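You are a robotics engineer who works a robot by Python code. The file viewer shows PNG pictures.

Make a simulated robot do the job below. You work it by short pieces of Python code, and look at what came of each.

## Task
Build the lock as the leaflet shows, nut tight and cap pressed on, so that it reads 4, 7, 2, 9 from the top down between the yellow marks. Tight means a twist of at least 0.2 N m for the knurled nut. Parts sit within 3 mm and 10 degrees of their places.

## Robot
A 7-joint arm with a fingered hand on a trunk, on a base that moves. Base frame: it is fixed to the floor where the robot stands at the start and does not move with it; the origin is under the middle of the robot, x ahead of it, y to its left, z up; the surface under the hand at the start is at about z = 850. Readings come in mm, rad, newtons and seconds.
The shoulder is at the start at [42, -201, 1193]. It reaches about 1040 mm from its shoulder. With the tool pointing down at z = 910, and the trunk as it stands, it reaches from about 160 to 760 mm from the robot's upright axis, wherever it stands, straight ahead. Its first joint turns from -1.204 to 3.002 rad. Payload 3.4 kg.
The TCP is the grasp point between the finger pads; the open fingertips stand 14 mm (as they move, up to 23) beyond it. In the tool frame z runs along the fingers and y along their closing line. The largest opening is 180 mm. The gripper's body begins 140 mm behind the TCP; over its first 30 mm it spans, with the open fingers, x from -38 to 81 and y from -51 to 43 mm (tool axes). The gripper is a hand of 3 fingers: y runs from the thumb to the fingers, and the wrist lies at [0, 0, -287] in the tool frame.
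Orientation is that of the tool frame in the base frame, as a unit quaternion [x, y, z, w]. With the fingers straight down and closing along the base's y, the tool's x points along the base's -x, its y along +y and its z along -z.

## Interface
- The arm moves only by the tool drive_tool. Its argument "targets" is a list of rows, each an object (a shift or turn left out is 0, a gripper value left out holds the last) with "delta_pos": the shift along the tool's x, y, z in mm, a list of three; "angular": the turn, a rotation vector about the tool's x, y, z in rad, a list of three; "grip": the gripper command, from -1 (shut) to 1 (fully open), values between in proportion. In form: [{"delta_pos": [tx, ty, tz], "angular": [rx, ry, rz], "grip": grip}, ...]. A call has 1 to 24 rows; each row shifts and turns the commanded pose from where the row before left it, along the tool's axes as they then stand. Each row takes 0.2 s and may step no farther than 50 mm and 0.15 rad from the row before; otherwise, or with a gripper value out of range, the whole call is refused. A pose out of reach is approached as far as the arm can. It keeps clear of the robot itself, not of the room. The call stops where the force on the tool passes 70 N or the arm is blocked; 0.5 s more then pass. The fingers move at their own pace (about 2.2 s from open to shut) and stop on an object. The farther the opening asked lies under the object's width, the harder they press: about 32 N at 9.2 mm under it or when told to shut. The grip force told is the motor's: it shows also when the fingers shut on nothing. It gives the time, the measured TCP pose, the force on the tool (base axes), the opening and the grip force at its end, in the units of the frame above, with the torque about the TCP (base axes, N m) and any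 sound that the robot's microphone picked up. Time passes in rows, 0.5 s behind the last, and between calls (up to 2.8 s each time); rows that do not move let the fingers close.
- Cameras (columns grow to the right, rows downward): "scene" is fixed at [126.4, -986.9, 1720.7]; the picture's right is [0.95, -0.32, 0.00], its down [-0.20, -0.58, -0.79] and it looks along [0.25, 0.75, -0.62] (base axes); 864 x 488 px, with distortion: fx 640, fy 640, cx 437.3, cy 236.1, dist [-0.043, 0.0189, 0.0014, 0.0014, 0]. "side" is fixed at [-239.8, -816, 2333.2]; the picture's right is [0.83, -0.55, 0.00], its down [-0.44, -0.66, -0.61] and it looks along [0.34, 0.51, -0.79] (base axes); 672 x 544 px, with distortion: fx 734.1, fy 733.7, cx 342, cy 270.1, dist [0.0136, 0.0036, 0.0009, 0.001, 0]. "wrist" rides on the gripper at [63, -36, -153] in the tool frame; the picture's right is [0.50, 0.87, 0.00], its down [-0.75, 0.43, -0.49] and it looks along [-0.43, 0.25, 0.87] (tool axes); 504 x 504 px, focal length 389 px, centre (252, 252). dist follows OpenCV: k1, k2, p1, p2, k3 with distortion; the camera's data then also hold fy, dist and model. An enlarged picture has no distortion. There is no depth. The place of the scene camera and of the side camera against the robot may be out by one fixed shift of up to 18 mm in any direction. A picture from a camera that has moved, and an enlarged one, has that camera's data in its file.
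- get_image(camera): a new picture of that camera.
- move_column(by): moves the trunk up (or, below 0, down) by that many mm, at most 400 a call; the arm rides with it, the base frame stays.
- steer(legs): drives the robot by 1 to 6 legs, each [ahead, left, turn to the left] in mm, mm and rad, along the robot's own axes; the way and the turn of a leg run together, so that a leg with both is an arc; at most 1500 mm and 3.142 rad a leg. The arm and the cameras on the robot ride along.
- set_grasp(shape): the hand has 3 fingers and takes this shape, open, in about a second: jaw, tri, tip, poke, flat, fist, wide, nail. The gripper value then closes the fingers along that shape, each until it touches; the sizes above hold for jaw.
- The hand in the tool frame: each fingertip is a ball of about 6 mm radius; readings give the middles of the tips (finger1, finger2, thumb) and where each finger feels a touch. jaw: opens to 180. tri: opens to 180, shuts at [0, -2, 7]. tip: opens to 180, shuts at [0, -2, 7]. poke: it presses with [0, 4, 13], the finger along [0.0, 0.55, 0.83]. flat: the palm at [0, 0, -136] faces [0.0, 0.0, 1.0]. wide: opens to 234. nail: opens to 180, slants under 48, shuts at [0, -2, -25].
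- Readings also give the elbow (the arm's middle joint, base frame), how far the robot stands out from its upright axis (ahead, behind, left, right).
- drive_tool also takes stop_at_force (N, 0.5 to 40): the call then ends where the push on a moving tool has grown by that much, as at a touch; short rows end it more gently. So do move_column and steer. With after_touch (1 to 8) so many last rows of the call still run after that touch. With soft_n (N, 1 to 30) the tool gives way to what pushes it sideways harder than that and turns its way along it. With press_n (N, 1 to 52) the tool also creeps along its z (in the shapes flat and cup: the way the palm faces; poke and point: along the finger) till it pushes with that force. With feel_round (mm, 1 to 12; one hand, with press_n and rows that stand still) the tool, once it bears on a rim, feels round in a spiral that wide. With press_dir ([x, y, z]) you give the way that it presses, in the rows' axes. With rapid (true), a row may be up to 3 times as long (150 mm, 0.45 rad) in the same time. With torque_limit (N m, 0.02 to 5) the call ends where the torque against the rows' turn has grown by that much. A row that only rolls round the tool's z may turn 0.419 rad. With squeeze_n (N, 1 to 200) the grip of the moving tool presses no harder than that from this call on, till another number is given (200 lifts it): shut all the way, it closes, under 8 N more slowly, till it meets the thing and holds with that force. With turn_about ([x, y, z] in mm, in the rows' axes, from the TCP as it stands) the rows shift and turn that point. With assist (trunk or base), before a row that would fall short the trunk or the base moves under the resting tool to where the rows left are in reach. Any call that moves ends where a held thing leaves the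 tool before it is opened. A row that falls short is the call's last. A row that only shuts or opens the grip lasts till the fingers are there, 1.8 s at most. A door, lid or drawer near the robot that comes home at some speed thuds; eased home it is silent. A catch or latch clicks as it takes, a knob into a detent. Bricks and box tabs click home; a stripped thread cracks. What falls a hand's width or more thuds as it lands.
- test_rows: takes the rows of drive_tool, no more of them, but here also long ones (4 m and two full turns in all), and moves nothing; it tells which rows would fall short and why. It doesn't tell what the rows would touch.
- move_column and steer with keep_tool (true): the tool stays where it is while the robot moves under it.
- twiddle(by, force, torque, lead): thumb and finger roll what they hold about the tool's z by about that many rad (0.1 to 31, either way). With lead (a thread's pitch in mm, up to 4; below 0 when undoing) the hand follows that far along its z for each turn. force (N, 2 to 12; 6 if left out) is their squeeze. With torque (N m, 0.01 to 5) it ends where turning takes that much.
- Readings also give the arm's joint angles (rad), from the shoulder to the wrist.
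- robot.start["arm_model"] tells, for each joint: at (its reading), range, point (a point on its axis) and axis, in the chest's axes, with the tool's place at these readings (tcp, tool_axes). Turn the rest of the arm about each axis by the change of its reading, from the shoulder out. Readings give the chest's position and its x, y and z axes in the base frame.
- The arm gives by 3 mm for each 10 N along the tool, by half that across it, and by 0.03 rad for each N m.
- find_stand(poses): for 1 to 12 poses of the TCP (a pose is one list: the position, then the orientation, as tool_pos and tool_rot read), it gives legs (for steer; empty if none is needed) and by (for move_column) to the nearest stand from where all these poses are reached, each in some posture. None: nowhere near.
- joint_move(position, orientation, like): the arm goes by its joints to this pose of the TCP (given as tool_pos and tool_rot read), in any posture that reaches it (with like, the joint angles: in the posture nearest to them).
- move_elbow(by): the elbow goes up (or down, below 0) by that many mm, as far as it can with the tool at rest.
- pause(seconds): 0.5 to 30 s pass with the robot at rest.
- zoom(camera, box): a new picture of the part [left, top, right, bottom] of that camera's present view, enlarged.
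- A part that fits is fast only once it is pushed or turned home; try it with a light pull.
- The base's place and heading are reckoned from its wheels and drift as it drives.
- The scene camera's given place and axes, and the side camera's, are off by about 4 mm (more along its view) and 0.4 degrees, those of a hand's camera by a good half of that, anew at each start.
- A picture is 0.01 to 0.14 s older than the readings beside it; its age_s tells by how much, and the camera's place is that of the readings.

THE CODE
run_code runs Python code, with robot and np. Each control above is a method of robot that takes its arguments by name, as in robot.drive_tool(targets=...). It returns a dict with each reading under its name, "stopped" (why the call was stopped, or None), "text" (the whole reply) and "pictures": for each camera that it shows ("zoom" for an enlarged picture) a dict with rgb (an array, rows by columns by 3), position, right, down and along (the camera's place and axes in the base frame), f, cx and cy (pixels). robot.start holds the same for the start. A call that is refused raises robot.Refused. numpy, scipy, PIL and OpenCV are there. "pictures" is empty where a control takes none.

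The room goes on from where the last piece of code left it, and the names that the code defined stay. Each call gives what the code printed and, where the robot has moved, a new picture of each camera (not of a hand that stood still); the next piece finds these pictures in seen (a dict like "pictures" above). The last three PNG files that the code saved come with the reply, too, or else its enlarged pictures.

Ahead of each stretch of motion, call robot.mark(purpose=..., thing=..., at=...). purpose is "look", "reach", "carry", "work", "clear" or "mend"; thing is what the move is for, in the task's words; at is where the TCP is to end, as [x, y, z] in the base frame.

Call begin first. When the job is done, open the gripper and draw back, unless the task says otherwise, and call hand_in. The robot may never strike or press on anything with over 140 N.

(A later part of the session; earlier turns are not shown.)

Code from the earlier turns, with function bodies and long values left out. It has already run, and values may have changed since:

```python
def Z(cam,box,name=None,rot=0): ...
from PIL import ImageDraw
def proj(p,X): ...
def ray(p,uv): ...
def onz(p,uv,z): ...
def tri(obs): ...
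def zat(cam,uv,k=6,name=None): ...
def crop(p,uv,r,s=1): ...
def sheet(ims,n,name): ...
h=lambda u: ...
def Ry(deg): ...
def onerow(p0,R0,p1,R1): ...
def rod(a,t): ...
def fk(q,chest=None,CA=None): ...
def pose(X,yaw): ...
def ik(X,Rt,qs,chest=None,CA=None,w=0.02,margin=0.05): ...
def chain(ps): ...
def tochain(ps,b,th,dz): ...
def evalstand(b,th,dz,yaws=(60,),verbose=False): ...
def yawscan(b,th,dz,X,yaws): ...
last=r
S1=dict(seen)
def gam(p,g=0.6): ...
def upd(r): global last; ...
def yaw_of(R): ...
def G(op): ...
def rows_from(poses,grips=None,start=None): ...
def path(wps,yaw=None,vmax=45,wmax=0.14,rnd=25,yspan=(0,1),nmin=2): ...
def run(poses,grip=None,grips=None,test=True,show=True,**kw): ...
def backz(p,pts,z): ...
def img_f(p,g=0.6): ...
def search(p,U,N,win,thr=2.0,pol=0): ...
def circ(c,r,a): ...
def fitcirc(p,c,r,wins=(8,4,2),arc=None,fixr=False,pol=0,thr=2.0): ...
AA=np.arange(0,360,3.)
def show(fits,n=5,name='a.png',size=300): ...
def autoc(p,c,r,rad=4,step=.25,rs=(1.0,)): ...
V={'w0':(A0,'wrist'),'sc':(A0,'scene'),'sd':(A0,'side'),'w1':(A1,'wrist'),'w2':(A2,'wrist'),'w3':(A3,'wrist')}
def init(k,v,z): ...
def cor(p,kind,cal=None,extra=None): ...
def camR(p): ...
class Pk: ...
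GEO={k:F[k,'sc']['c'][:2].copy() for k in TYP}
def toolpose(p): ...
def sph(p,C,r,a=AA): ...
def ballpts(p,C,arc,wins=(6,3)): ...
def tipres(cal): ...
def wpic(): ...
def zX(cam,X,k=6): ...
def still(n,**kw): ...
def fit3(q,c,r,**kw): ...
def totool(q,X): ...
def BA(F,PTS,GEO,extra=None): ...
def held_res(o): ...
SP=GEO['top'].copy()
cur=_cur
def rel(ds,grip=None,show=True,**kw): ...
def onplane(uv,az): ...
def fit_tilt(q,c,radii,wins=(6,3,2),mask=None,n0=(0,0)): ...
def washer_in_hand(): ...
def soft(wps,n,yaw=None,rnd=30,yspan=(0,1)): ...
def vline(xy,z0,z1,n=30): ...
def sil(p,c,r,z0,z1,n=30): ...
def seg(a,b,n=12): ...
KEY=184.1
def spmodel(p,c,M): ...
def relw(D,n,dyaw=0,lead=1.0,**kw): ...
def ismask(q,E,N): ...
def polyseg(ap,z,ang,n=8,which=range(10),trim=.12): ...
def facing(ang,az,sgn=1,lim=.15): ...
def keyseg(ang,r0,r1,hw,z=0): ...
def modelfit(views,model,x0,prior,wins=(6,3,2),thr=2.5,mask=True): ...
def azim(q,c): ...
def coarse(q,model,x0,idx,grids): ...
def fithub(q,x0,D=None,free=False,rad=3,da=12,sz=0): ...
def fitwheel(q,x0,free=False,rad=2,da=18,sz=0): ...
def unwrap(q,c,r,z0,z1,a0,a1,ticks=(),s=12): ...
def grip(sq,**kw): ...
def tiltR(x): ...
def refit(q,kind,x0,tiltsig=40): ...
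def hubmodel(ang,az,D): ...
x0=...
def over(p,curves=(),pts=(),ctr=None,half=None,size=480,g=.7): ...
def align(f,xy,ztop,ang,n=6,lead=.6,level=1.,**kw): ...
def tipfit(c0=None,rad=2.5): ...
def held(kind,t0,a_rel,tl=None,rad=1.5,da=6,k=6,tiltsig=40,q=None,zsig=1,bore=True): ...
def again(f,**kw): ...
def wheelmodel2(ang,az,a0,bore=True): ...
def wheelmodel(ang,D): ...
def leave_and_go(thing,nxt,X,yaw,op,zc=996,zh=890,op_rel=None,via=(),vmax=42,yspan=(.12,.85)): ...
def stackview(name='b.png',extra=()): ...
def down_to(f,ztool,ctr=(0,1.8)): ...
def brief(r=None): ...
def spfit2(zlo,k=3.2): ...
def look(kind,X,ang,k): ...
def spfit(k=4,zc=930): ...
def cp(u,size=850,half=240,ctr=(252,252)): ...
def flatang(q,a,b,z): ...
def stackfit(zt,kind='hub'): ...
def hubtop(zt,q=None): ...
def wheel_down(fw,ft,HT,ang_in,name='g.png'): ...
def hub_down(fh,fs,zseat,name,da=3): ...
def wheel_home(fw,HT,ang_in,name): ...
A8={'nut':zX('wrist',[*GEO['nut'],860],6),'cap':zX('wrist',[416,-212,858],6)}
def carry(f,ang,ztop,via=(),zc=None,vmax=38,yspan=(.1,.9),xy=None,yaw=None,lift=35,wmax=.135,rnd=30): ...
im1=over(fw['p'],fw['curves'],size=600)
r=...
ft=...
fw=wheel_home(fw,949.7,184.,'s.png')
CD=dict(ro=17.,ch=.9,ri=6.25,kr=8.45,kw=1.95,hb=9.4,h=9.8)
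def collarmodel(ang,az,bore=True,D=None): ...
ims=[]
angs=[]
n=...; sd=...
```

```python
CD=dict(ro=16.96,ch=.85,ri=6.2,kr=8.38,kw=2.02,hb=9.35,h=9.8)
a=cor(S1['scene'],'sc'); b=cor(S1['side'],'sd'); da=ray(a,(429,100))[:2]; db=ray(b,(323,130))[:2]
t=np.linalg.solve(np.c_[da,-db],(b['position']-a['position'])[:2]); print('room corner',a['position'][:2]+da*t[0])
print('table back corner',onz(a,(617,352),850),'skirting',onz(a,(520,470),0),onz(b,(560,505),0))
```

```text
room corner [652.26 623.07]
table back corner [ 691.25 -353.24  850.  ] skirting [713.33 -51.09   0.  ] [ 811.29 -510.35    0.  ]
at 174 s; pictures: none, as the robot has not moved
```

```python
relw([0,0,-1.2],2,stop_at_force=3)
cl=np.r_[563.1,-292.1,860.]
r=leave_and_go('wheel for the 4','blue collar',cl,180,46,op_rel=44)
if r:
    fc=look('collar',cl,1.0,5)
    qs,qd=stackview('e.png')
    over(fc['p'],fc['curves'],size=650).save('f.png')
```

```text
t 174.6 pos [358.39 -45.38 953.32] yaw 203.38 zax [-7. -4.] F [0.6, 1.2, 3.2] T [0.02, -0.04, 0.0] op 29.8 gf 11.2 stop None elbow [226.5, -370.1, 1220.2] {'touch': [[15.0, 10.2, 7.1], [-14.1, 10.8, 6.3], [-0.2, -13.7, 7.0]]}
t 178.7 pos [ 564.87 -292.28  890.3 ] yaw 180.21 zax [2. 0.] F [0.8, 0.1, -0.1] T [0.03, -0.03, 0.0] op 47.4 gf 0.1 stop None elbow [214.3, -375.1, 1213.4] {}
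collar at [ 566.02 -289.4   860.5 ] ang 1.6 tilt mrad [ 0.55 -1.47] in tool [ 0.21 -2.12 29.9 ] rel -178.6 (269, 282)
at 179 s; pictures: scene, wrist, side, e.png, f.png
```

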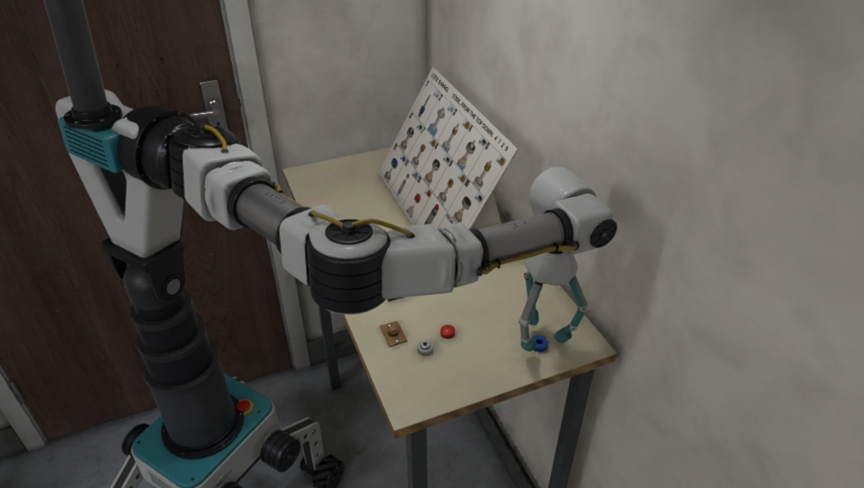

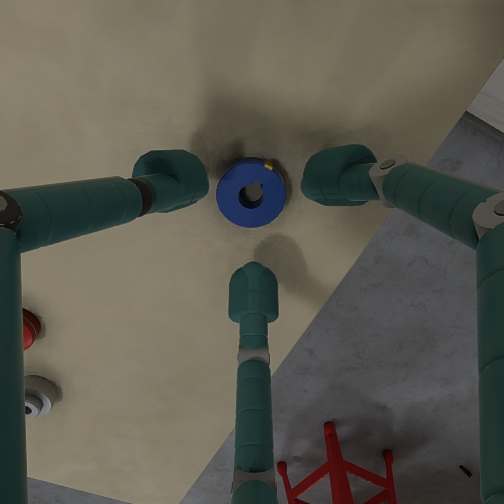

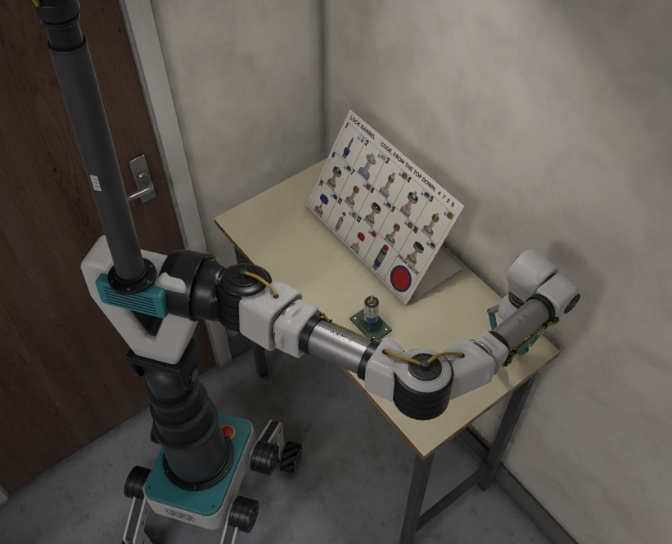

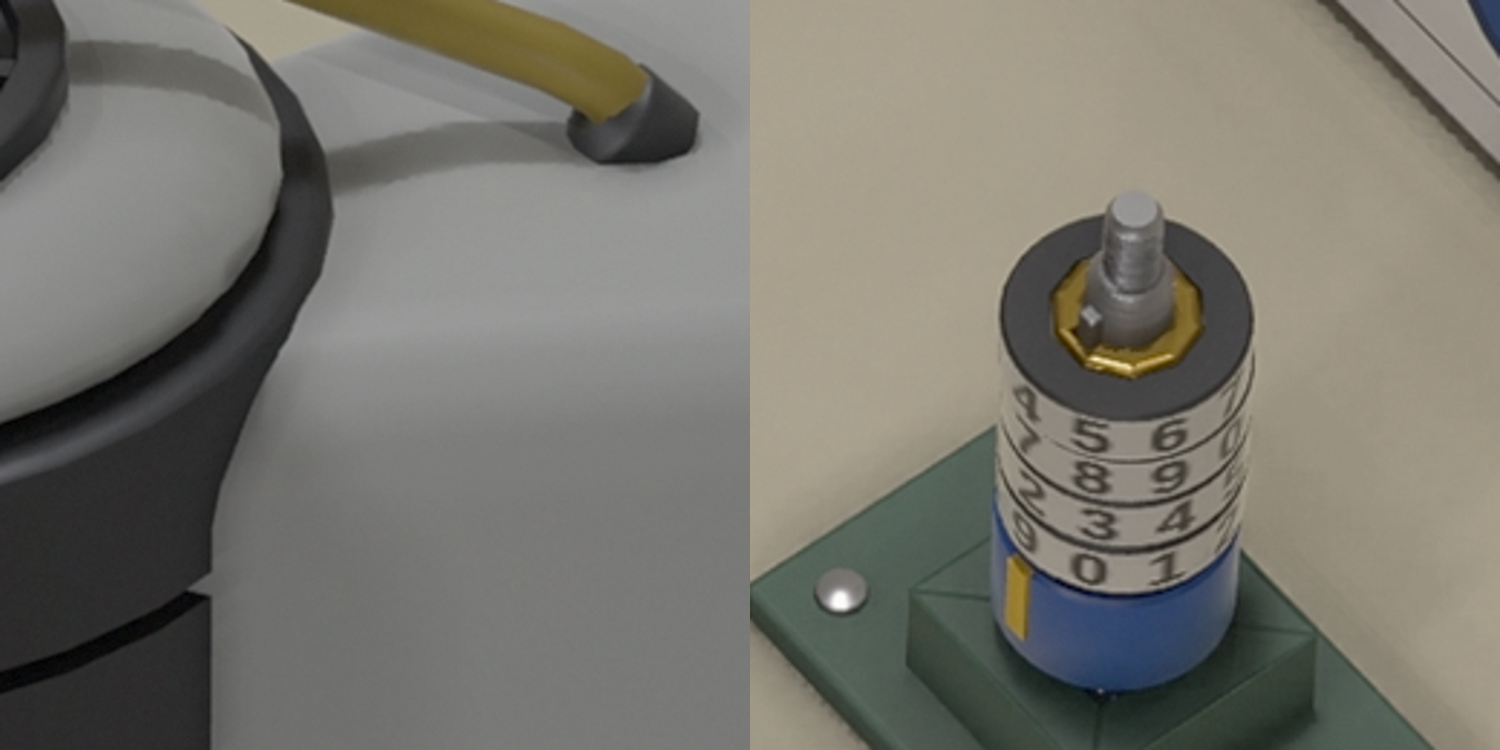

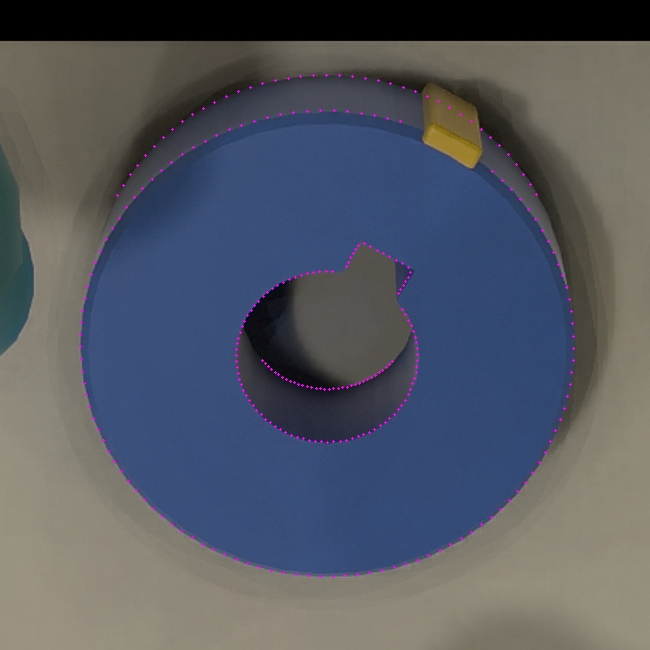

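```python
def digits(q,zs=(900,962),a0=150,a1=300):
    return unwrap(q,np.r_[SP[:2]+[.2,.3]],17,zs[0],zs[1],a0,a1,KEY+36*np.arange(10),s=16)
im=digits(qd); d=ImageDraw.Draw(im)
for t in KEY+36*np.arange(4):
    x=np.radians(t-150)*16*17; d.line([(x,0),(x,im.size[1])],fill=(255,0,0))
im.save('u.png')
down_to(fc,4.8,(.3,1.3))
robot.mark(purpose="work",thing="grip the blue collar",at=[565.,-290.,865.])
grip(11)
robot.mark(purpose="carry",thing="blue collar",at=[float(SP[0]),float(SP[1]),963])
rel([(0,0,-.7),(0,0,-2),(0,0,-4)])
fc=held('collar',[.5,1.5,4.2],fc['a'],rad=2,da=6,k=4.5); im1=over(fc['p'],fc['curves'],size=600); im1.save('v.png')
```

```text
t 180.4 pos [ 563.73 -287.11  864.22] yaw 180.19 zax [2. 1.] F [0.4, 0.6, -0.2] T [0.0, 0.02, -0.02] op 47.4 gf 0.0 stop None elbow [214.3, -375.1, 1213.2] {}
t 182.1 pos [ 563.84 -287.01  864.12] yaw 180.19 zax [2. 1.] F [1.0, -0.1, 0.4] T [-0.02, -0.02, 0.02] op 33.0 gf 8.1 stop None elbow [214.3, -375.1, 1213.2] {'mean force': [-0.05, 0.17, 0.17], 'touch': [[12.4, 8.4, 5.9], [-14.5, 8.8, 7.2], [-1.2, -17.2, 6.5]]}
t 183.1 pos [ 564.14 -287.85  871.42] yaw 180.19 zax [2. 0.] F [-0.3, 0.4, -0.2] T [-0.02, -0.03, 0.03] op 33.0 gf 7.1 stop None elbow [216.9, -375.1, 1211.7] {'touch': [[13.1, 6.9, 6.3], [-15.1, 8.4, 7.0], [-0.7, -16.6, 5.6]]}
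collar at [ 563.86 -286.7   867.99] ang 1.6 tilt mrad [  8.59 -21.72] in tool [-0.23 -0.6   3.74] rel -178.6 (223, 233)
at 183 s; pictures: scene, wrist, side, u.png, v.png
```

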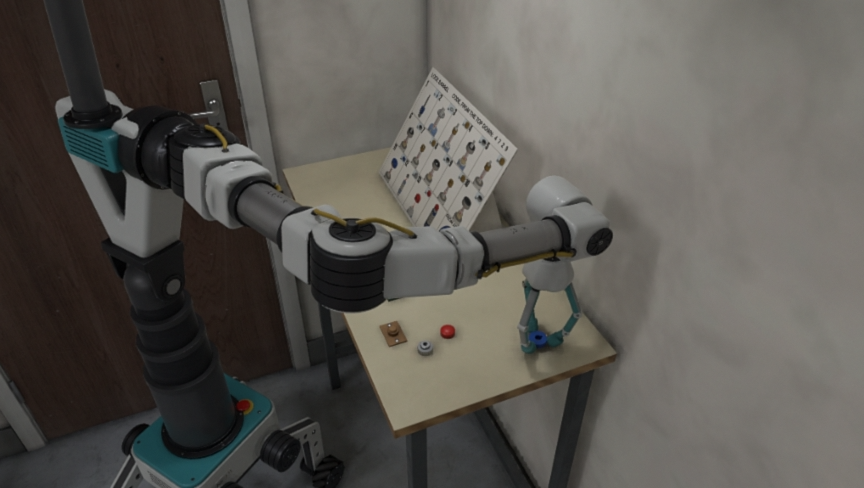

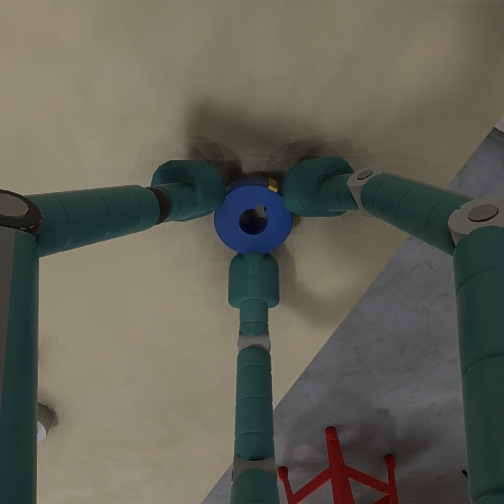

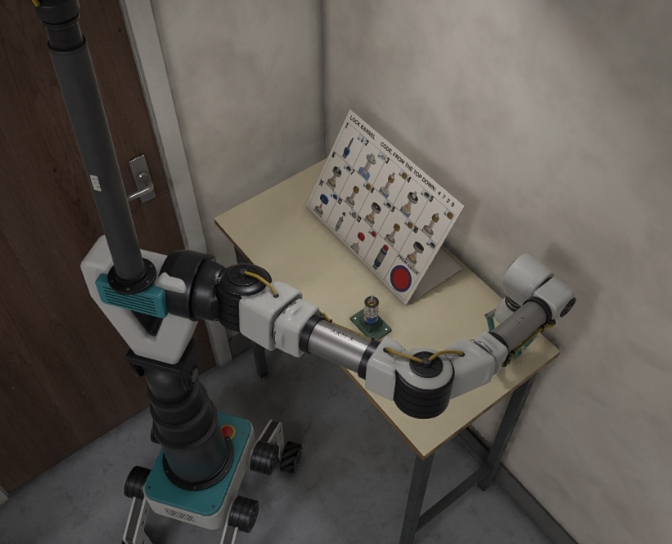

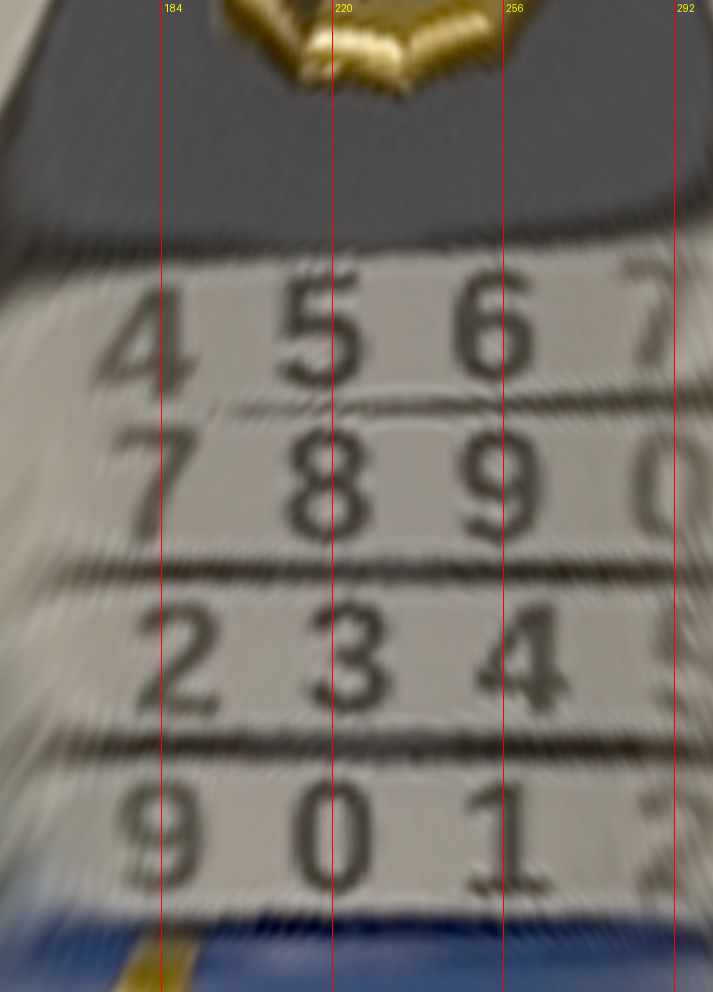

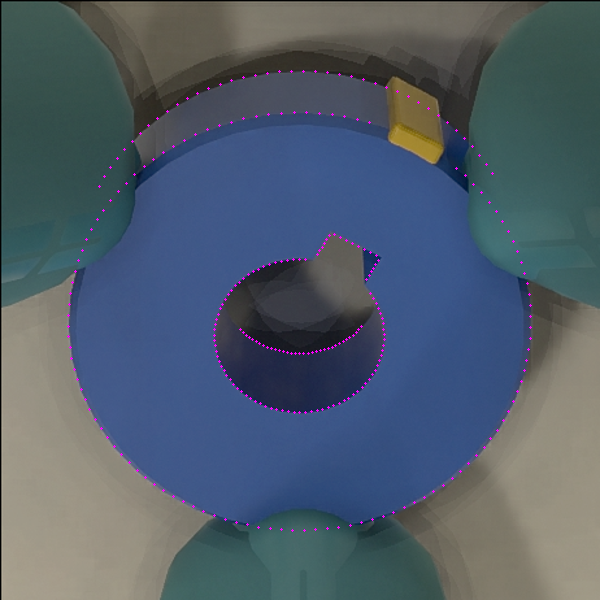

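```python
ZTOP=949.5
r=carry(fc,KEY,986.,yspan=(.0,1),wmax=.146,lift=40)
if r:
    fc=held('collar',fc['t'],fc['a'],tl=fc['tl'],rad=1.5,da=3,tiltsig=20,k=4.5); ft=tipfit()
    q=zX('wrist',[*SP[:2],925],4)
    sheet([over(fc['p'],fc['curves']+ft['curves'],size=750),over(q,[circ(ft['x']+[0,0,-69.5],17,AA),circ(ft['x']+[0,0,-89.4],17,AA)],ctr=(252,252),half=250,size=750)],2,'w.png')
```

```text
rows 24
t 188.4 pos [358.69 -46.96 990.95] yaw 2.80 zax [7. 6.] F [-0.4, 0.0, -0.7] T [-0.03, 0.02, -0.01] op 32.2 gf 11.2 stop None elbow [220.6, -370.0, 1234.1] {'touch': [[12.8, 7.0, 7.7], [-14.8, 7.3, 5.6], [-0.8, -18.0, 6.1]]}
collar at [358.71 -47.72 986.46] ang -175.3 tilt mrad [ 8.3  -2.54] in tool [-0.34 -1.15  3.72] rel -178.1 (205, 223)
tip [358.7  -46.12 971.69] (61, 89)
at 188 s; pictures: scene, wrist, side, w.png
```

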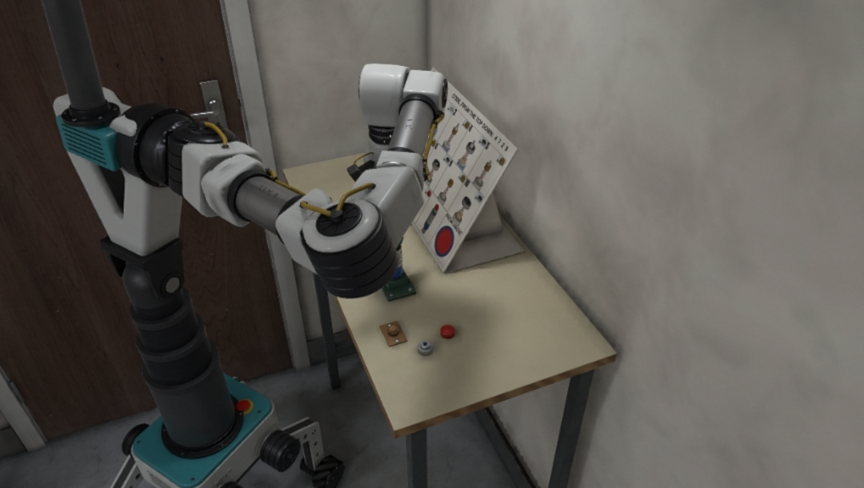

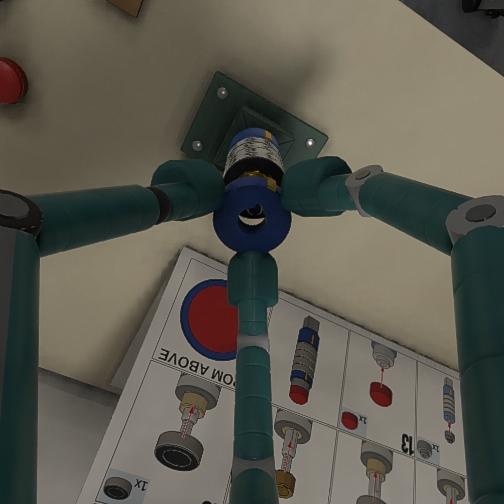

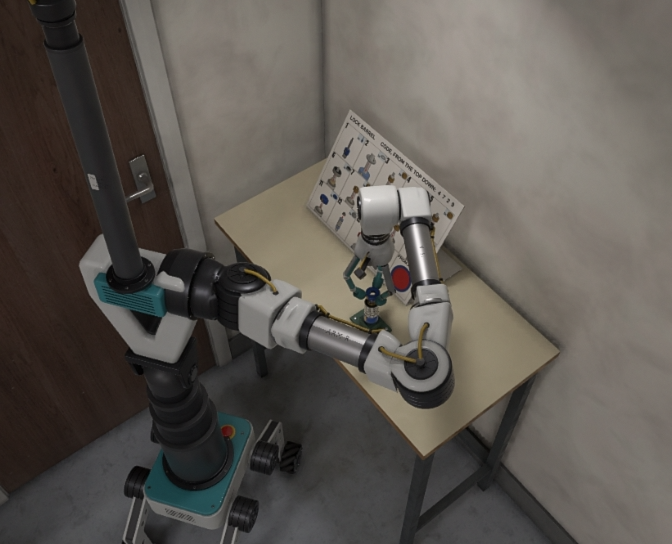

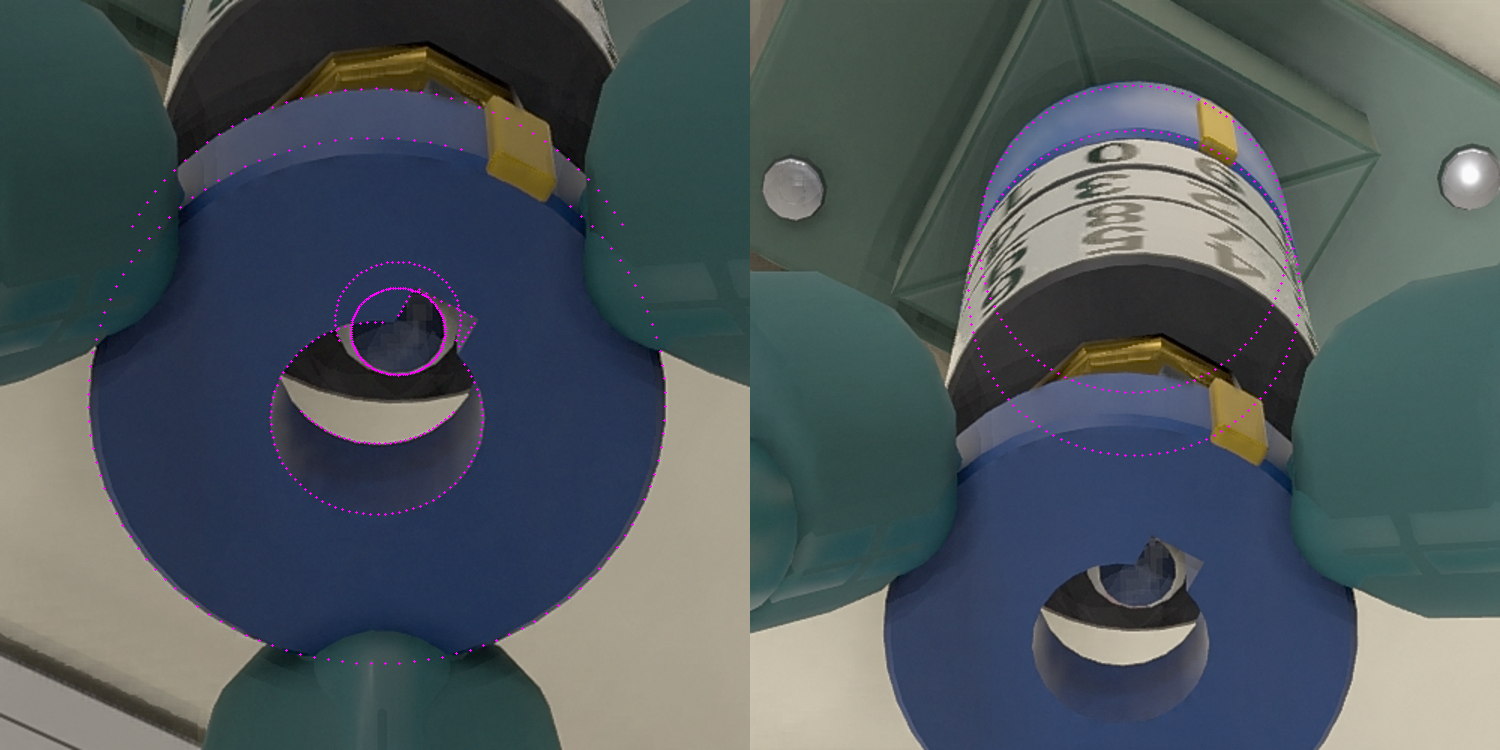

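```python
align(fc,ft['x'],969.,KEY,n=6,lead=.5,stop_at_force=4)
fc=again(fc,bore=False,zsig=.25,k=4.5); ft=tipfit(); e=ft['x']-fc['x'][:3]; print('error',e)
im=over(fc['p'],fc['curves']+ft['curves'],size=650)
if not last['stopped'] and np.hypot(e[0],e[1])<1.6:
    align(fc,ft['x'],958.3+(ft['x'][2]-SP[2]),KEY,n=6,lead=.34,level=0,stop_at_force=4)
    fc=again(fc,bore=False,zsig=.4,k=4.5); ft=tipfit(); print(ft['x']-fc['x'][:3]); q=zX('side',[*SP[:2],940],6)
    sheet([im,over(fc['p'],fc['curves'],size=650),over(q,[circ([*SP[:2],958.5],17,AA)],half=130,size=650)],3,'x.png')
else: im.save('x.png')
```

```text
shift [ -0.     1.6  -17.46] turn deg [-0.47  0.15 -0.61]
t 190.1 pos [359.25 -44.35 972.77] yaw 1.98 zax [ 6. -2.] F [-0.3, 0.0, -0.9] T [-0.01, -0.02, 0.0] op 32.2 gf 10.8 stop None elbow [222.0, -369.8, 1236.6] {'touch': [[12.5, 6.9, 6.9], [-14.7, 7.1, 5.4], [-1.3, -17.4, 5.7]]}
collar at [359.58 -45.53 969.3 ] ang -175.7 tilt mrad [-0.28 -3.05] in tool [-0.32 -1.14  3.74] rel -177.7 (174, 192)
tip [359.57 -46.39 971.86] (142, 155)
error [-0.01 -0.86  2.56]
shift [ -0.01  -0.86 -10.84] turn deg [ 0.    0.   -0.15]
t 191.6 pos [358.91 -45.8  963.49] yaw 2.00 zax [ 6. -1.] F [-0.1, 0.2, 0.6] T [0.01, 0.0, 0.01] op 32.1 gf 10.8 stop None elbow [221.7, -370.5, 1231.6] {'touch': [[13.2, 7.3, 7.6], [-15.1, 7.2, 6.3], [-1.6, -17.7, 6.8]]}
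collar at [359.68 -47.33 959.45] ang -175.5 tilt mrad [ 0.17 -0.93] in tool [-0.28 -1.13  3.74] rel -177.4 (152, 171)
tip [359.71 -47.21 971.65] (136, 148)
[ 0.03  0.12 12.2 ]
at 192 s; pictures: scene, wrist, side, x.png
```

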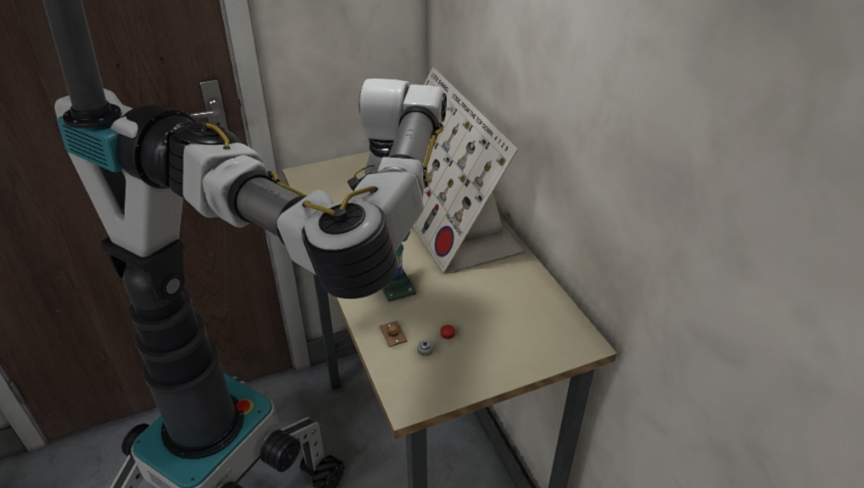

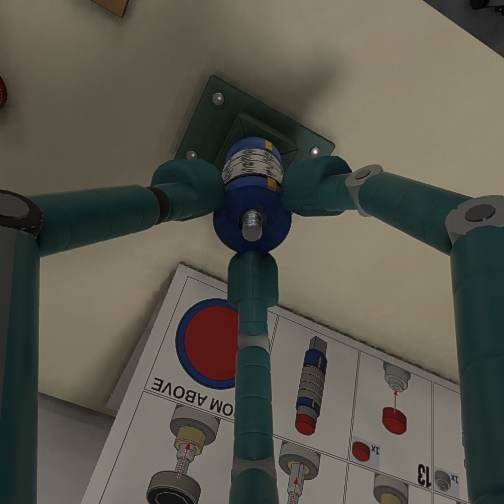

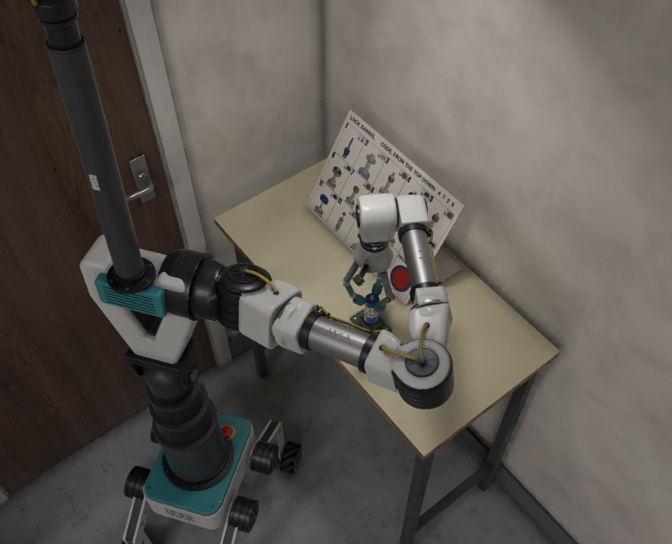

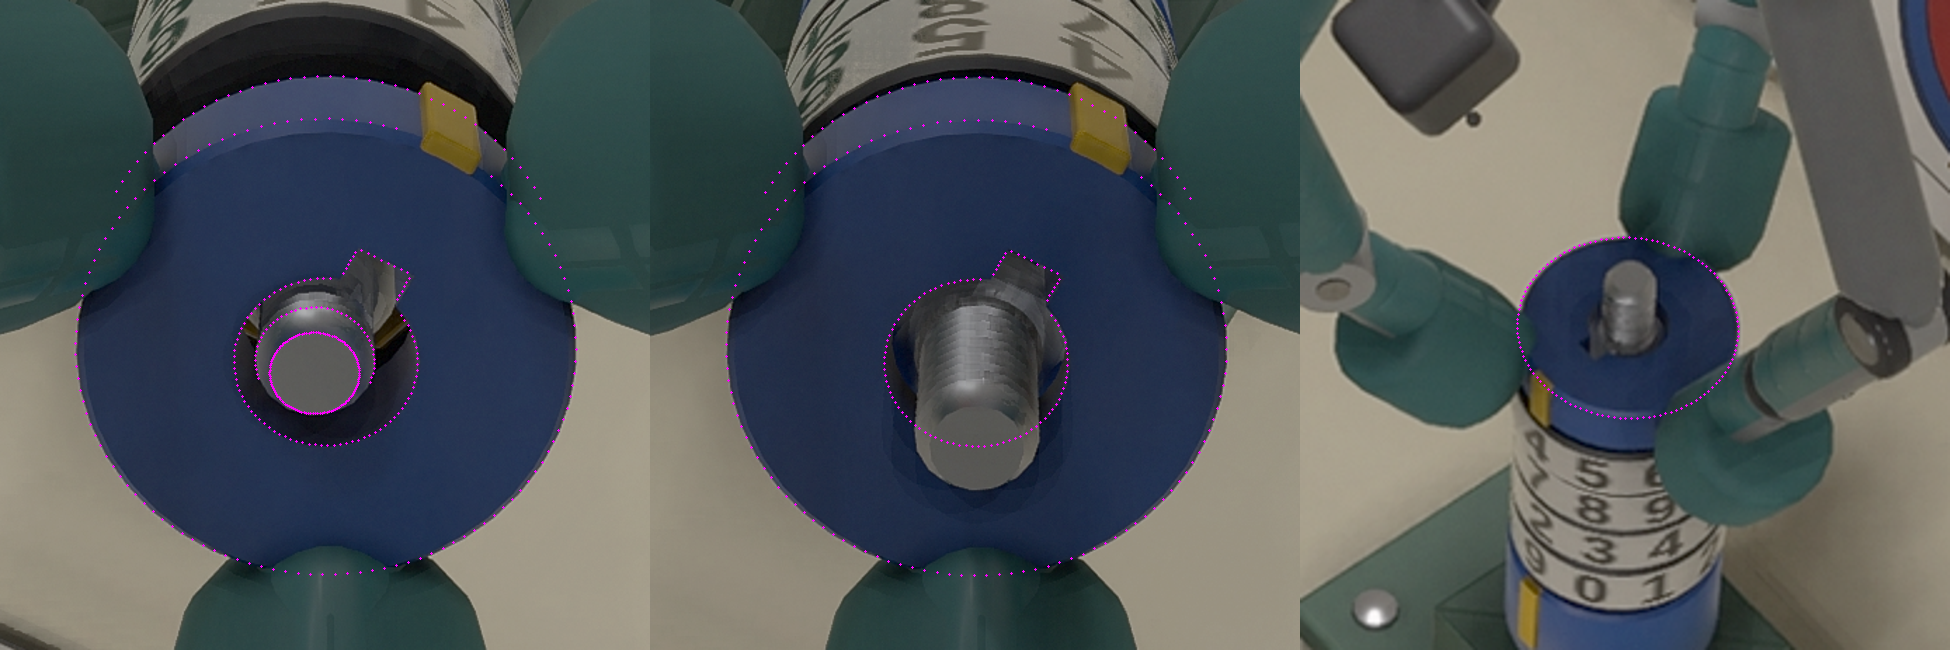

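```python
import inspect
print(brief() if False else '')
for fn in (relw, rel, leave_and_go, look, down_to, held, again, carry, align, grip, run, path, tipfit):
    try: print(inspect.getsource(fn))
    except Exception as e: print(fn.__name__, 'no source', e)
print(GEO)
```

```text
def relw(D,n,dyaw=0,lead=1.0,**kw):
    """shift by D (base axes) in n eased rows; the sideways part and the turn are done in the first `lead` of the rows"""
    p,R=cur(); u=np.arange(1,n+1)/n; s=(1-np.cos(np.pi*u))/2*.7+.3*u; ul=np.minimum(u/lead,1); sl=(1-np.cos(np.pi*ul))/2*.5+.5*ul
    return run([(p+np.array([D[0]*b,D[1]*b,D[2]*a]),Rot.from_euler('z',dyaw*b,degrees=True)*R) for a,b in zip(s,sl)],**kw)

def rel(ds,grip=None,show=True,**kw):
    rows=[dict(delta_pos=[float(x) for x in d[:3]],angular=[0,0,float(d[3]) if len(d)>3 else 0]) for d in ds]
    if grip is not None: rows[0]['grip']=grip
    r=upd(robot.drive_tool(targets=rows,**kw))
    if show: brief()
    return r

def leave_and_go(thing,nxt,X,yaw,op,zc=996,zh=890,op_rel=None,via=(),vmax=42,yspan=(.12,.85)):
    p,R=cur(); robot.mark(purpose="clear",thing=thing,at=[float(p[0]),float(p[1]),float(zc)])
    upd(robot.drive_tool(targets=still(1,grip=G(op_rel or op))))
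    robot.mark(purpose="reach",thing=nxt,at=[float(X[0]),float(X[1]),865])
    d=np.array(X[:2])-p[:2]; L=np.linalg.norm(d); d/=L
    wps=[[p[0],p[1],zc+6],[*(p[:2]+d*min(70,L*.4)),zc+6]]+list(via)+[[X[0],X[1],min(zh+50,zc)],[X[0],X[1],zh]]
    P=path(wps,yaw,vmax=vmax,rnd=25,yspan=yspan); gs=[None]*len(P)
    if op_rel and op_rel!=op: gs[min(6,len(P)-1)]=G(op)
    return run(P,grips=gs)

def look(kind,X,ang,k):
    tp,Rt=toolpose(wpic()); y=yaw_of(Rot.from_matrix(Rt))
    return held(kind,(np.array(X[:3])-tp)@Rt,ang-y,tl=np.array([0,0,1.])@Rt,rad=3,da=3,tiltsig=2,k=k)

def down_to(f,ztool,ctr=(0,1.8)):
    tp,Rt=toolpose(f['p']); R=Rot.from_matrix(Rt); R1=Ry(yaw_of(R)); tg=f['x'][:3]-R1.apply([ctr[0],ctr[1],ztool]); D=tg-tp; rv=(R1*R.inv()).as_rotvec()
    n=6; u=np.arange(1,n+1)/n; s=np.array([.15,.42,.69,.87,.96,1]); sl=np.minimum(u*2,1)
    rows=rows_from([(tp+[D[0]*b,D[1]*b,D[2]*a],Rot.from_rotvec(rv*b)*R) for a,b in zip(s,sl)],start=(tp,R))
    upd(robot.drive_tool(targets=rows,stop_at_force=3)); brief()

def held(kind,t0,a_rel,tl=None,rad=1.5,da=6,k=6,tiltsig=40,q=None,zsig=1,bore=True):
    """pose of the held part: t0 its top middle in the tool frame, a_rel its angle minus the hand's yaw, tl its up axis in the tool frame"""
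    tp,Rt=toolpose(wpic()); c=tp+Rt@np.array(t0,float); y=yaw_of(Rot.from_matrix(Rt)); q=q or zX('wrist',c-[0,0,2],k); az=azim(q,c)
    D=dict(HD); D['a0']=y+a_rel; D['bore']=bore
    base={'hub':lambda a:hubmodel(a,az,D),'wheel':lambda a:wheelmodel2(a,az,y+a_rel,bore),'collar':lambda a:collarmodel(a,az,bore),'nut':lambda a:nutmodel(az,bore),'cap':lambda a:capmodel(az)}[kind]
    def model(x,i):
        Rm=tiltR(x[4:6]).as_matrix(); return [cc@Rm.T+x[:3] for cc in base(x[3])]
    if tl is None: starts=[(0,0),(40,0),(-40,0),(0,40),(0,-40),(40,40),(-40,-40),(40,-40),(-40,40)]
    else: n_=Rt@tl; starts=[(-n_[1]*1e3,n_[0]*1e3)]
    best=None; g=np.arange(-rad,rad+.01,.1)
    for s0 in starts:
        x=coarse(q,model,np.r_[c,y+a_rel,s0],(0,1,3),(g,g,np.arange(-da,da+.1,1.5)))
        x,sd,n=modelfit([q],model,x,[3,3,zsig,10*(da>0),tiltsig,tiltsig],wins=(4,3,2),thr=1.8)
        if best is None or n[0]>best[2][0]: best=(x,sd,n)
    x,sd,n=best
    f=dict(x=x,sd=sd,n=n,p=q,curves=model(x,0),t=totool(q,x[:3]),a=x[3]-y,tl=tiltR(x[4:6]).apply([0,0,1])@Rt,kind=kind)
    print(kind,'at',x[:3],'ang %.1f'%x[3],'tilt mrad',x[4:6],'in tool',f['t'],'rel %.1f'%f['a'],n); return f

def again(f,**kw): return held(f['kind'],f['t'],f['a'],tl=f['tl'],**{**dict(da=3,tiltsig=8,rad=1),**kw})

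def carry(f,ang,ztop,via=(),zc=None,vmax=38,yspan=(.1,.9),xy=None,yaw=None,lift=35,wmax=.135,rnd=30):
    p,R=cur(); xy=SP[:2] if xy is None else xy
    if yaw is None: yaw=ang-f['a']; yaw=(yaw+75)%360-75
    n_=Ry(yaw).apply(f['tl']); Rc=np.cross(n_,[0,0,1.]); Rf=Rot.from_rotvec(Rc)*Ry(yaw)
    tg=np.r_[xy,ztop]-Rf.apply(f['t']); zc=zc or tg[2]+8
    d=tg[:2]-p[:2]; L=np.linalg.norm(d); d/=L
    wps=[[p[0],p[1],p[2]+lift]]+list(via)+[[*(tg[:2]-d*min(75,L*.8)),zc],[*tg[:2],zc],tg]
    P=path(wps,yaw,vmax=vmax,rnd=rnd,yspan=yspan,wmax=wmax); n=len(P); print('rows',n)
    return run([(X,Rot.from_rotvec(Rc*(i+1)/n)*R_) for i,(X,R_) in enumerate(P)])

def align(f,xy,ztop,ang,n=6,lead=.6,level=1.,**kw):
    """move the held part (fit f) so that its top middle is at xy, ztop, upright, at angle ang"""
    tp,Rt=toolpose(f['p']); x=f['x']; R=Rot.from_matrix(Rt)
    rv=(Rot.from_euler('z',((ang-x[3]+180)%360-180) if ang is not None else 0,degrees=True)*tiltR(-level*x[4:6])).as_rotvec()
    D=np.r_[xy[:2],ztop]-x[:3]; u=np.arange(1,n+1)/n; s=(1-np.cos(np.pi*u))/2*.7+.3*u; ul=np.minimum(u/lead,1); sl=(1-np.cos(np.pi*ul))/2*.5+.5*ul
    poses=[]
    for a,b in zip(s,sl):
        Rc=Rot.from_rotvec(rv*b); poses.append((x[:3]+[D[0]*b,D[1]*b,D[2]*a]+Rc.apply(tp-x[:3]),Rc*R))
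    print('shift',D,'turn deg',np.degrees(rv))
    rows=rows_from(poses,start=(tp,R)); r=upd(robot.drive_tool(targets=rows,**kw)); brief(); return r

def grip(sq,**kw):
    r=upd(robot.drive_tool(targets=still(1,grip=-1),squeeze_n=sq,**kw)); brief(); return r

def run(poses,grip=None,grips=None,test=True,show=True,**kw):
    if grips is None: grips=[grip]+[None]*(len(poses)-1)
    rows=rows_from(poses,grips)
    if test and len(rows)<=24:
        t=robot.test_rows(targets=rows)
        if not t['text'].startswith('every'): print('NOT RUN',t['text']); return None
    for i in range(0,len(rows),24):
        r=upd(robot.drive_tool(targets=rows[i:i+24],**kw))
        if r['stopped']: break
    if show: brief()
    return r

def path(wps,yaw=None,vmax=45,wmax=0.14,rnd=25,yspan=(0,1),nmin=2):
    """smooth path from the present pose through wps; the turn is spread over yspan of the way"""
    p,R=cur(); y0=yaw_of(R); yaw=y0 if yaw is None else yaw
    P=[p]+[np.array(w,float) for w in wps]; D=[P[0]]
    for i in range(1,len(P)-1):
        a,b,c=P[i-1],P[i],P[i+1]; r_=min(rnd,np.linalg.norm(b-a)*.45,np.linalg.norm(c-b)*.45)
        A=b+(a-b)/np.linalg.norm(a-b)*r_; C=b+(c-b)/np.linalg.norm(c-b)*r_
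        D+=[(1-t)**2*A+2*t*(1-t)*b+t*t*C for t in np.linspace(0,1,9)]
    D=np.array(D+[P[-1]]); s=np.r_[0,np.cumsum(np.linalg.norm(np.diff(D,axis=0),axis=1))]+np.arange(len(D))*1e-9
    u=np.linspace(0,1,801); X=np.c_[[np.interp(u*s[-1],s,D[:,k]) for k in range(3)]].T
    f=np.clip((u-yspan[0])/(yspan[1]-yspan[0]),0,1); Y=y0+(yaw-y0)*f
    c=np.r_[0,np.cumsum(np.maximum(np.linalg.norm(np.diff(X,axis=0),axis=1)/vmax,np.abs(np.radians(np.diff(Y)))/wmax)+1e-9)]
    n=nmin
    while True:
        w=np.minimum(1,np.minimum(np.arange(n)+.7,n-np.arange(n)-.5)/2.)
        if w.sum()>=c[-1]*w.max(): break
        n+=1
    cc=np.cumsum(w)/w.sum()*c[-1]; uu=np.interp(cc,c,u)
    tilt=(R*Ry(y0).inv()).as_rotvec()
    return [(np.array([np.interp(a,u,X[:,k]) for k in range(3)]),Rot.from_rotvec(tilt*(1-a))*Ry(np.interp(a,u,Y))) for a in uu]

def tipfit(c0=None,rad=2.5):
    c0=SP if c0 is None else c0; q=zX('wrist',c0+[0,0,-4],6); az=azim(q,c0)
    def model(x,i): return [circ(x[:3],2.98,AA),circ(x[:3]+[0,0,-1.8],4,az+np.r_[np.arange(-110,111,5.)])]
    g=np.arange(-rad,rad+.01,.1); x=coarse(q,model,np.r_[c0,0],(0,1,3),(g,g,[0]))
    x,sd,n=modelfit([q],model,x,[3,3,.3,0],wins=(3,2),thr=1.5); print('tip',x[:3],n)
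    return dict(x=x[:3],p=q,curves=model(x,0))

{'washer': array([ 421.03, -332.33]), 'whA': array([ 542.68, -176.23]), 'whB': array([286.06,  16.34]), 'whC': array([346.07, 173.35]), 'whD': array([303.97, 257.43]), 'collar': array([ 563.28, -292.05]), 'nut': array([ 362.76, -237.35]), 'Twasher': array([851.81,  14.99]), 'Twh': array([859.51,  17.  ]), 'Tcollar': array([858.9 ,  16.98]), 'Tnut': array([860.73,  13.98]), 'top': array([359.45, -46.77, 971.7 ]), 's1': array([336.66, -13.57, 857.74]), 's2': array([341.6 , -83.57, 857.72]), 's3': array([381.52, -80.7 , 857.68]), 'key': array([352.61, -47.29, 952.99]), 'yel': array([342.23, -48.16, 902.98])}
at 192 s; pictures: none, as the robot has not moved
```

```python
from PIL import Image
sheet([Image.fromarray(A8['nut']['rgb']),Image.fromarray(A8['cap']['rgb'])],2,'nc_old.png')
print(A8['nut']['position'],A8['nut']['along'],A8['nut']['f'])
```

```text
[ 260.44 -290.34 1037.17] [ 0.36  0.34 -0.87] 2334.4
at 192 s; pictures: nc_old.png
```

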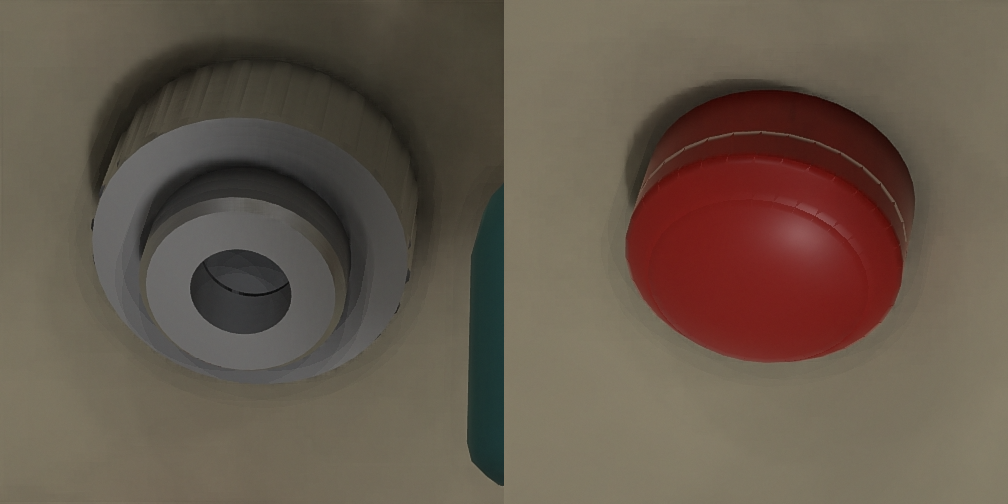

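```python
q=A8['nut']; c=np.r_[GEO['nut'],860.7]; az=azim(q,c)
def mdl(x,i):
    cx,cy,zs,R,zt,rt,rb,zb=x
    return [circ([cx,cy,zs],R,AA),circ([cx,cy,zt],rt,AA),circ([cx,cy,zt],rb,AA),circ([cx,cy,zb],14,az+np.arange(-60,61,3.))]
# first guess from pixels
for nm,uv in dict(shoulder=(250,250),top=(240,287)).items():
    for z in (860.7,865,867,868): print(nm,z,onz(q,np.array([uv],float),z))
x0=np.array([*GEO['nut'],860.7,14,866.7,8,4.2,850])
x,sd,n=modelfit([q],mdl,x0,[2,2,.3,.5,3,1,1,1],wins=(12,8,4,2),thr=1.2,mask=False); print(x,sd,n)
sheet([over(q,mdl(x,0),size=700)],1,'nutfit0.png')
```

```text
Traceback (most recent call last):
  File "code96", line 8, in <module>
    for z in (860.7,865,867,868): print(nm,z,onz(q,np.array([uv],float),z))
                                             ~~~^^^^^^^^^^^^^^^^^^^^^^^^^^
  File "code7", line 23, in onz
    d=ray(p,uv); return p['position']+d*(z-p['position'][2])/d[2]
  File "code7", line 18, in ray
    x=(uv[0]-p['cx'])/p['f']; y=(uv[1]-p['cy'])/p.get('fy',p['f'])
                                 ~~^^^
IndexError: index 1 is out of bounds for axis 0 with size 1
at 192 s; pictures: none, as the robot has not moved
```

```python
for nm,uv in dict(shoulder=(250,250),top=(240,287)).items():
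    for z in (860.7,865,867,868): print(nm,z,onz(q,np.array(uv,float),z))
x0=np.array([*GEO['nut'],860.7,14,867.7,8,4.2,850])
x,sd,n=modelfit([q],mdl,x0,[2,2,.3,.5,3,1,1,1],wins=(12,8,4,2),thr=1.2,mask=False); print(x,sd,n)
sheet([over(q,mdl(x,0),size=700)],1,'nutfit0.png')
```

```text
shoulder 860.7 [ 362.33 -237.8   860.7 ]
shoulder 865 [ 359.84 -239.08  865.  ]
shoulder 867 [ 358.69 -239.68  867.  ]
shoulder 868 [ 358.11 -239.98  868.  ]
top 860.7 [ 365.98 -235.97  860.7 ]
top 865 [ 363.41 -237.29  865.  ]
top 867 [ 362.22 -237.91  867.  ]
top 868 [ 361.62 -238.22  868.  ]
[ 362.71 -237.51  860.71   13.99  866.77    8.19    4.38  850.03] [0.16 0.08 0.28 0.03 0.27 0.02 0.01 0.35] (368, 390)
at 192 s; pictures: nutfit0.png
```

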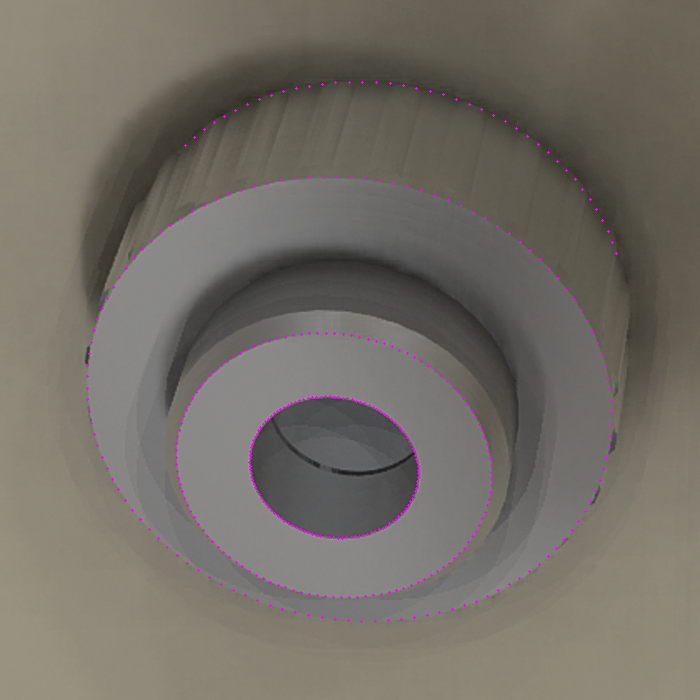

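```python
ND=dict(R=14,rt=8.19,rb=4.38,hs=6.05,h=16.7)
def nutmodel(az,bore=True):
    return [circ([0,0,-ND['hs']],ND['R'],AA),circ([0,0,0],ND['rt'],AA),circ([0,0,0],ND['rb'],AA),circ([0,0,-ND['h']],14,az+np.arange(-60,61,3.))]
p,R=cur()
robot.mark(purpose="carry",thing="blue collar",at=[float(p[0]),float(p[1]),float(p[2]-1.5)])
r=relw([0,0,-1.5],2,stop_at_force=3)
print(r['text'])
fc=again(fc,bore=False); tf=tipfit(); print(fc['x'][:3]-tf['x'])
sheet([over(fc['p'],fc['curves']+tf['curves'],size=600)],1,'col_seat.png')
```

```text
t 193.0 pos [359.18 -45.89 963.27] yaw 2.00 zax [ 6. -1.] F [0.0, 0.2, -0.7] T [0.02, 0.01, -0.01] op 30.7 gf 11.2 stop stopped in row 2: the force on the tool changed by as much as was asked; the commanded pose now lies on the row's line, as far along as the tool got elbow [219.9, -370.6, 1231.8] {'touch': [[12.8, 6.8, 6.2], [-14.8, 7.2, 6.1], [-1.2, -17.8, 5.7]]}
time: 193.0
tool_pos: [358.8, -45.5, 963.6]
tool_rot: [-0.018, 1.0, -0.001, 0.003]
wrist_force: [0.0, 0.2, -0.7]
torque: [0.02, 0.01, -0.01]
opening: 30.7
grasp_force: 11.2
shape: tip
fingertips: [[15.1, 9.8, 5.1], [-15.8, 8.9, 5.9], [-0.5, -21.0, 5.4]]
touch: [[12.8, 6.8, 6.2], [-14.8, 7.2, 6.1], [-1.2, -17.8, 5.7]]
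joint angles: [1.34, 1.915, -1.131, 2.281, -1.408, 1.618, 2.632]
elbow: [219.9, -370.6, 1231.8]
joints allow a turn about the tool's z of: [0.349, -5.585]
trunk travel left (down, up): [-296.0, 247.0]
robot x, y, heading: [-112.2, 99.5, 0.7]
stands out: [336.0, 285.0, 263.0, 653.0]
chest position: [-89.0, 109.5, 1189.4]
chest axes: [[0.7609, 0.6443, -0.0766], [-0.6459, 0.7634, 0.0056], [0.0621, 0.0452, 0.997]]
stopped in row 2: the force on the tool changed by as much as was asked; the commanded pose now lies on the row's line, as far along as the tool got
collar at [359.78 -47.37 959.33] ang -175.3 tilt mrad [0.66 0.54] in tool [-0.15 -1.1   3.61] rel -177.2 (126, 154)
tip [359.69 -47.31 971.64] (134, 150)
[  0.08  -0.07 -12.31]
at 193 s; pictures: scene, wrist, side, col_seat.png
```

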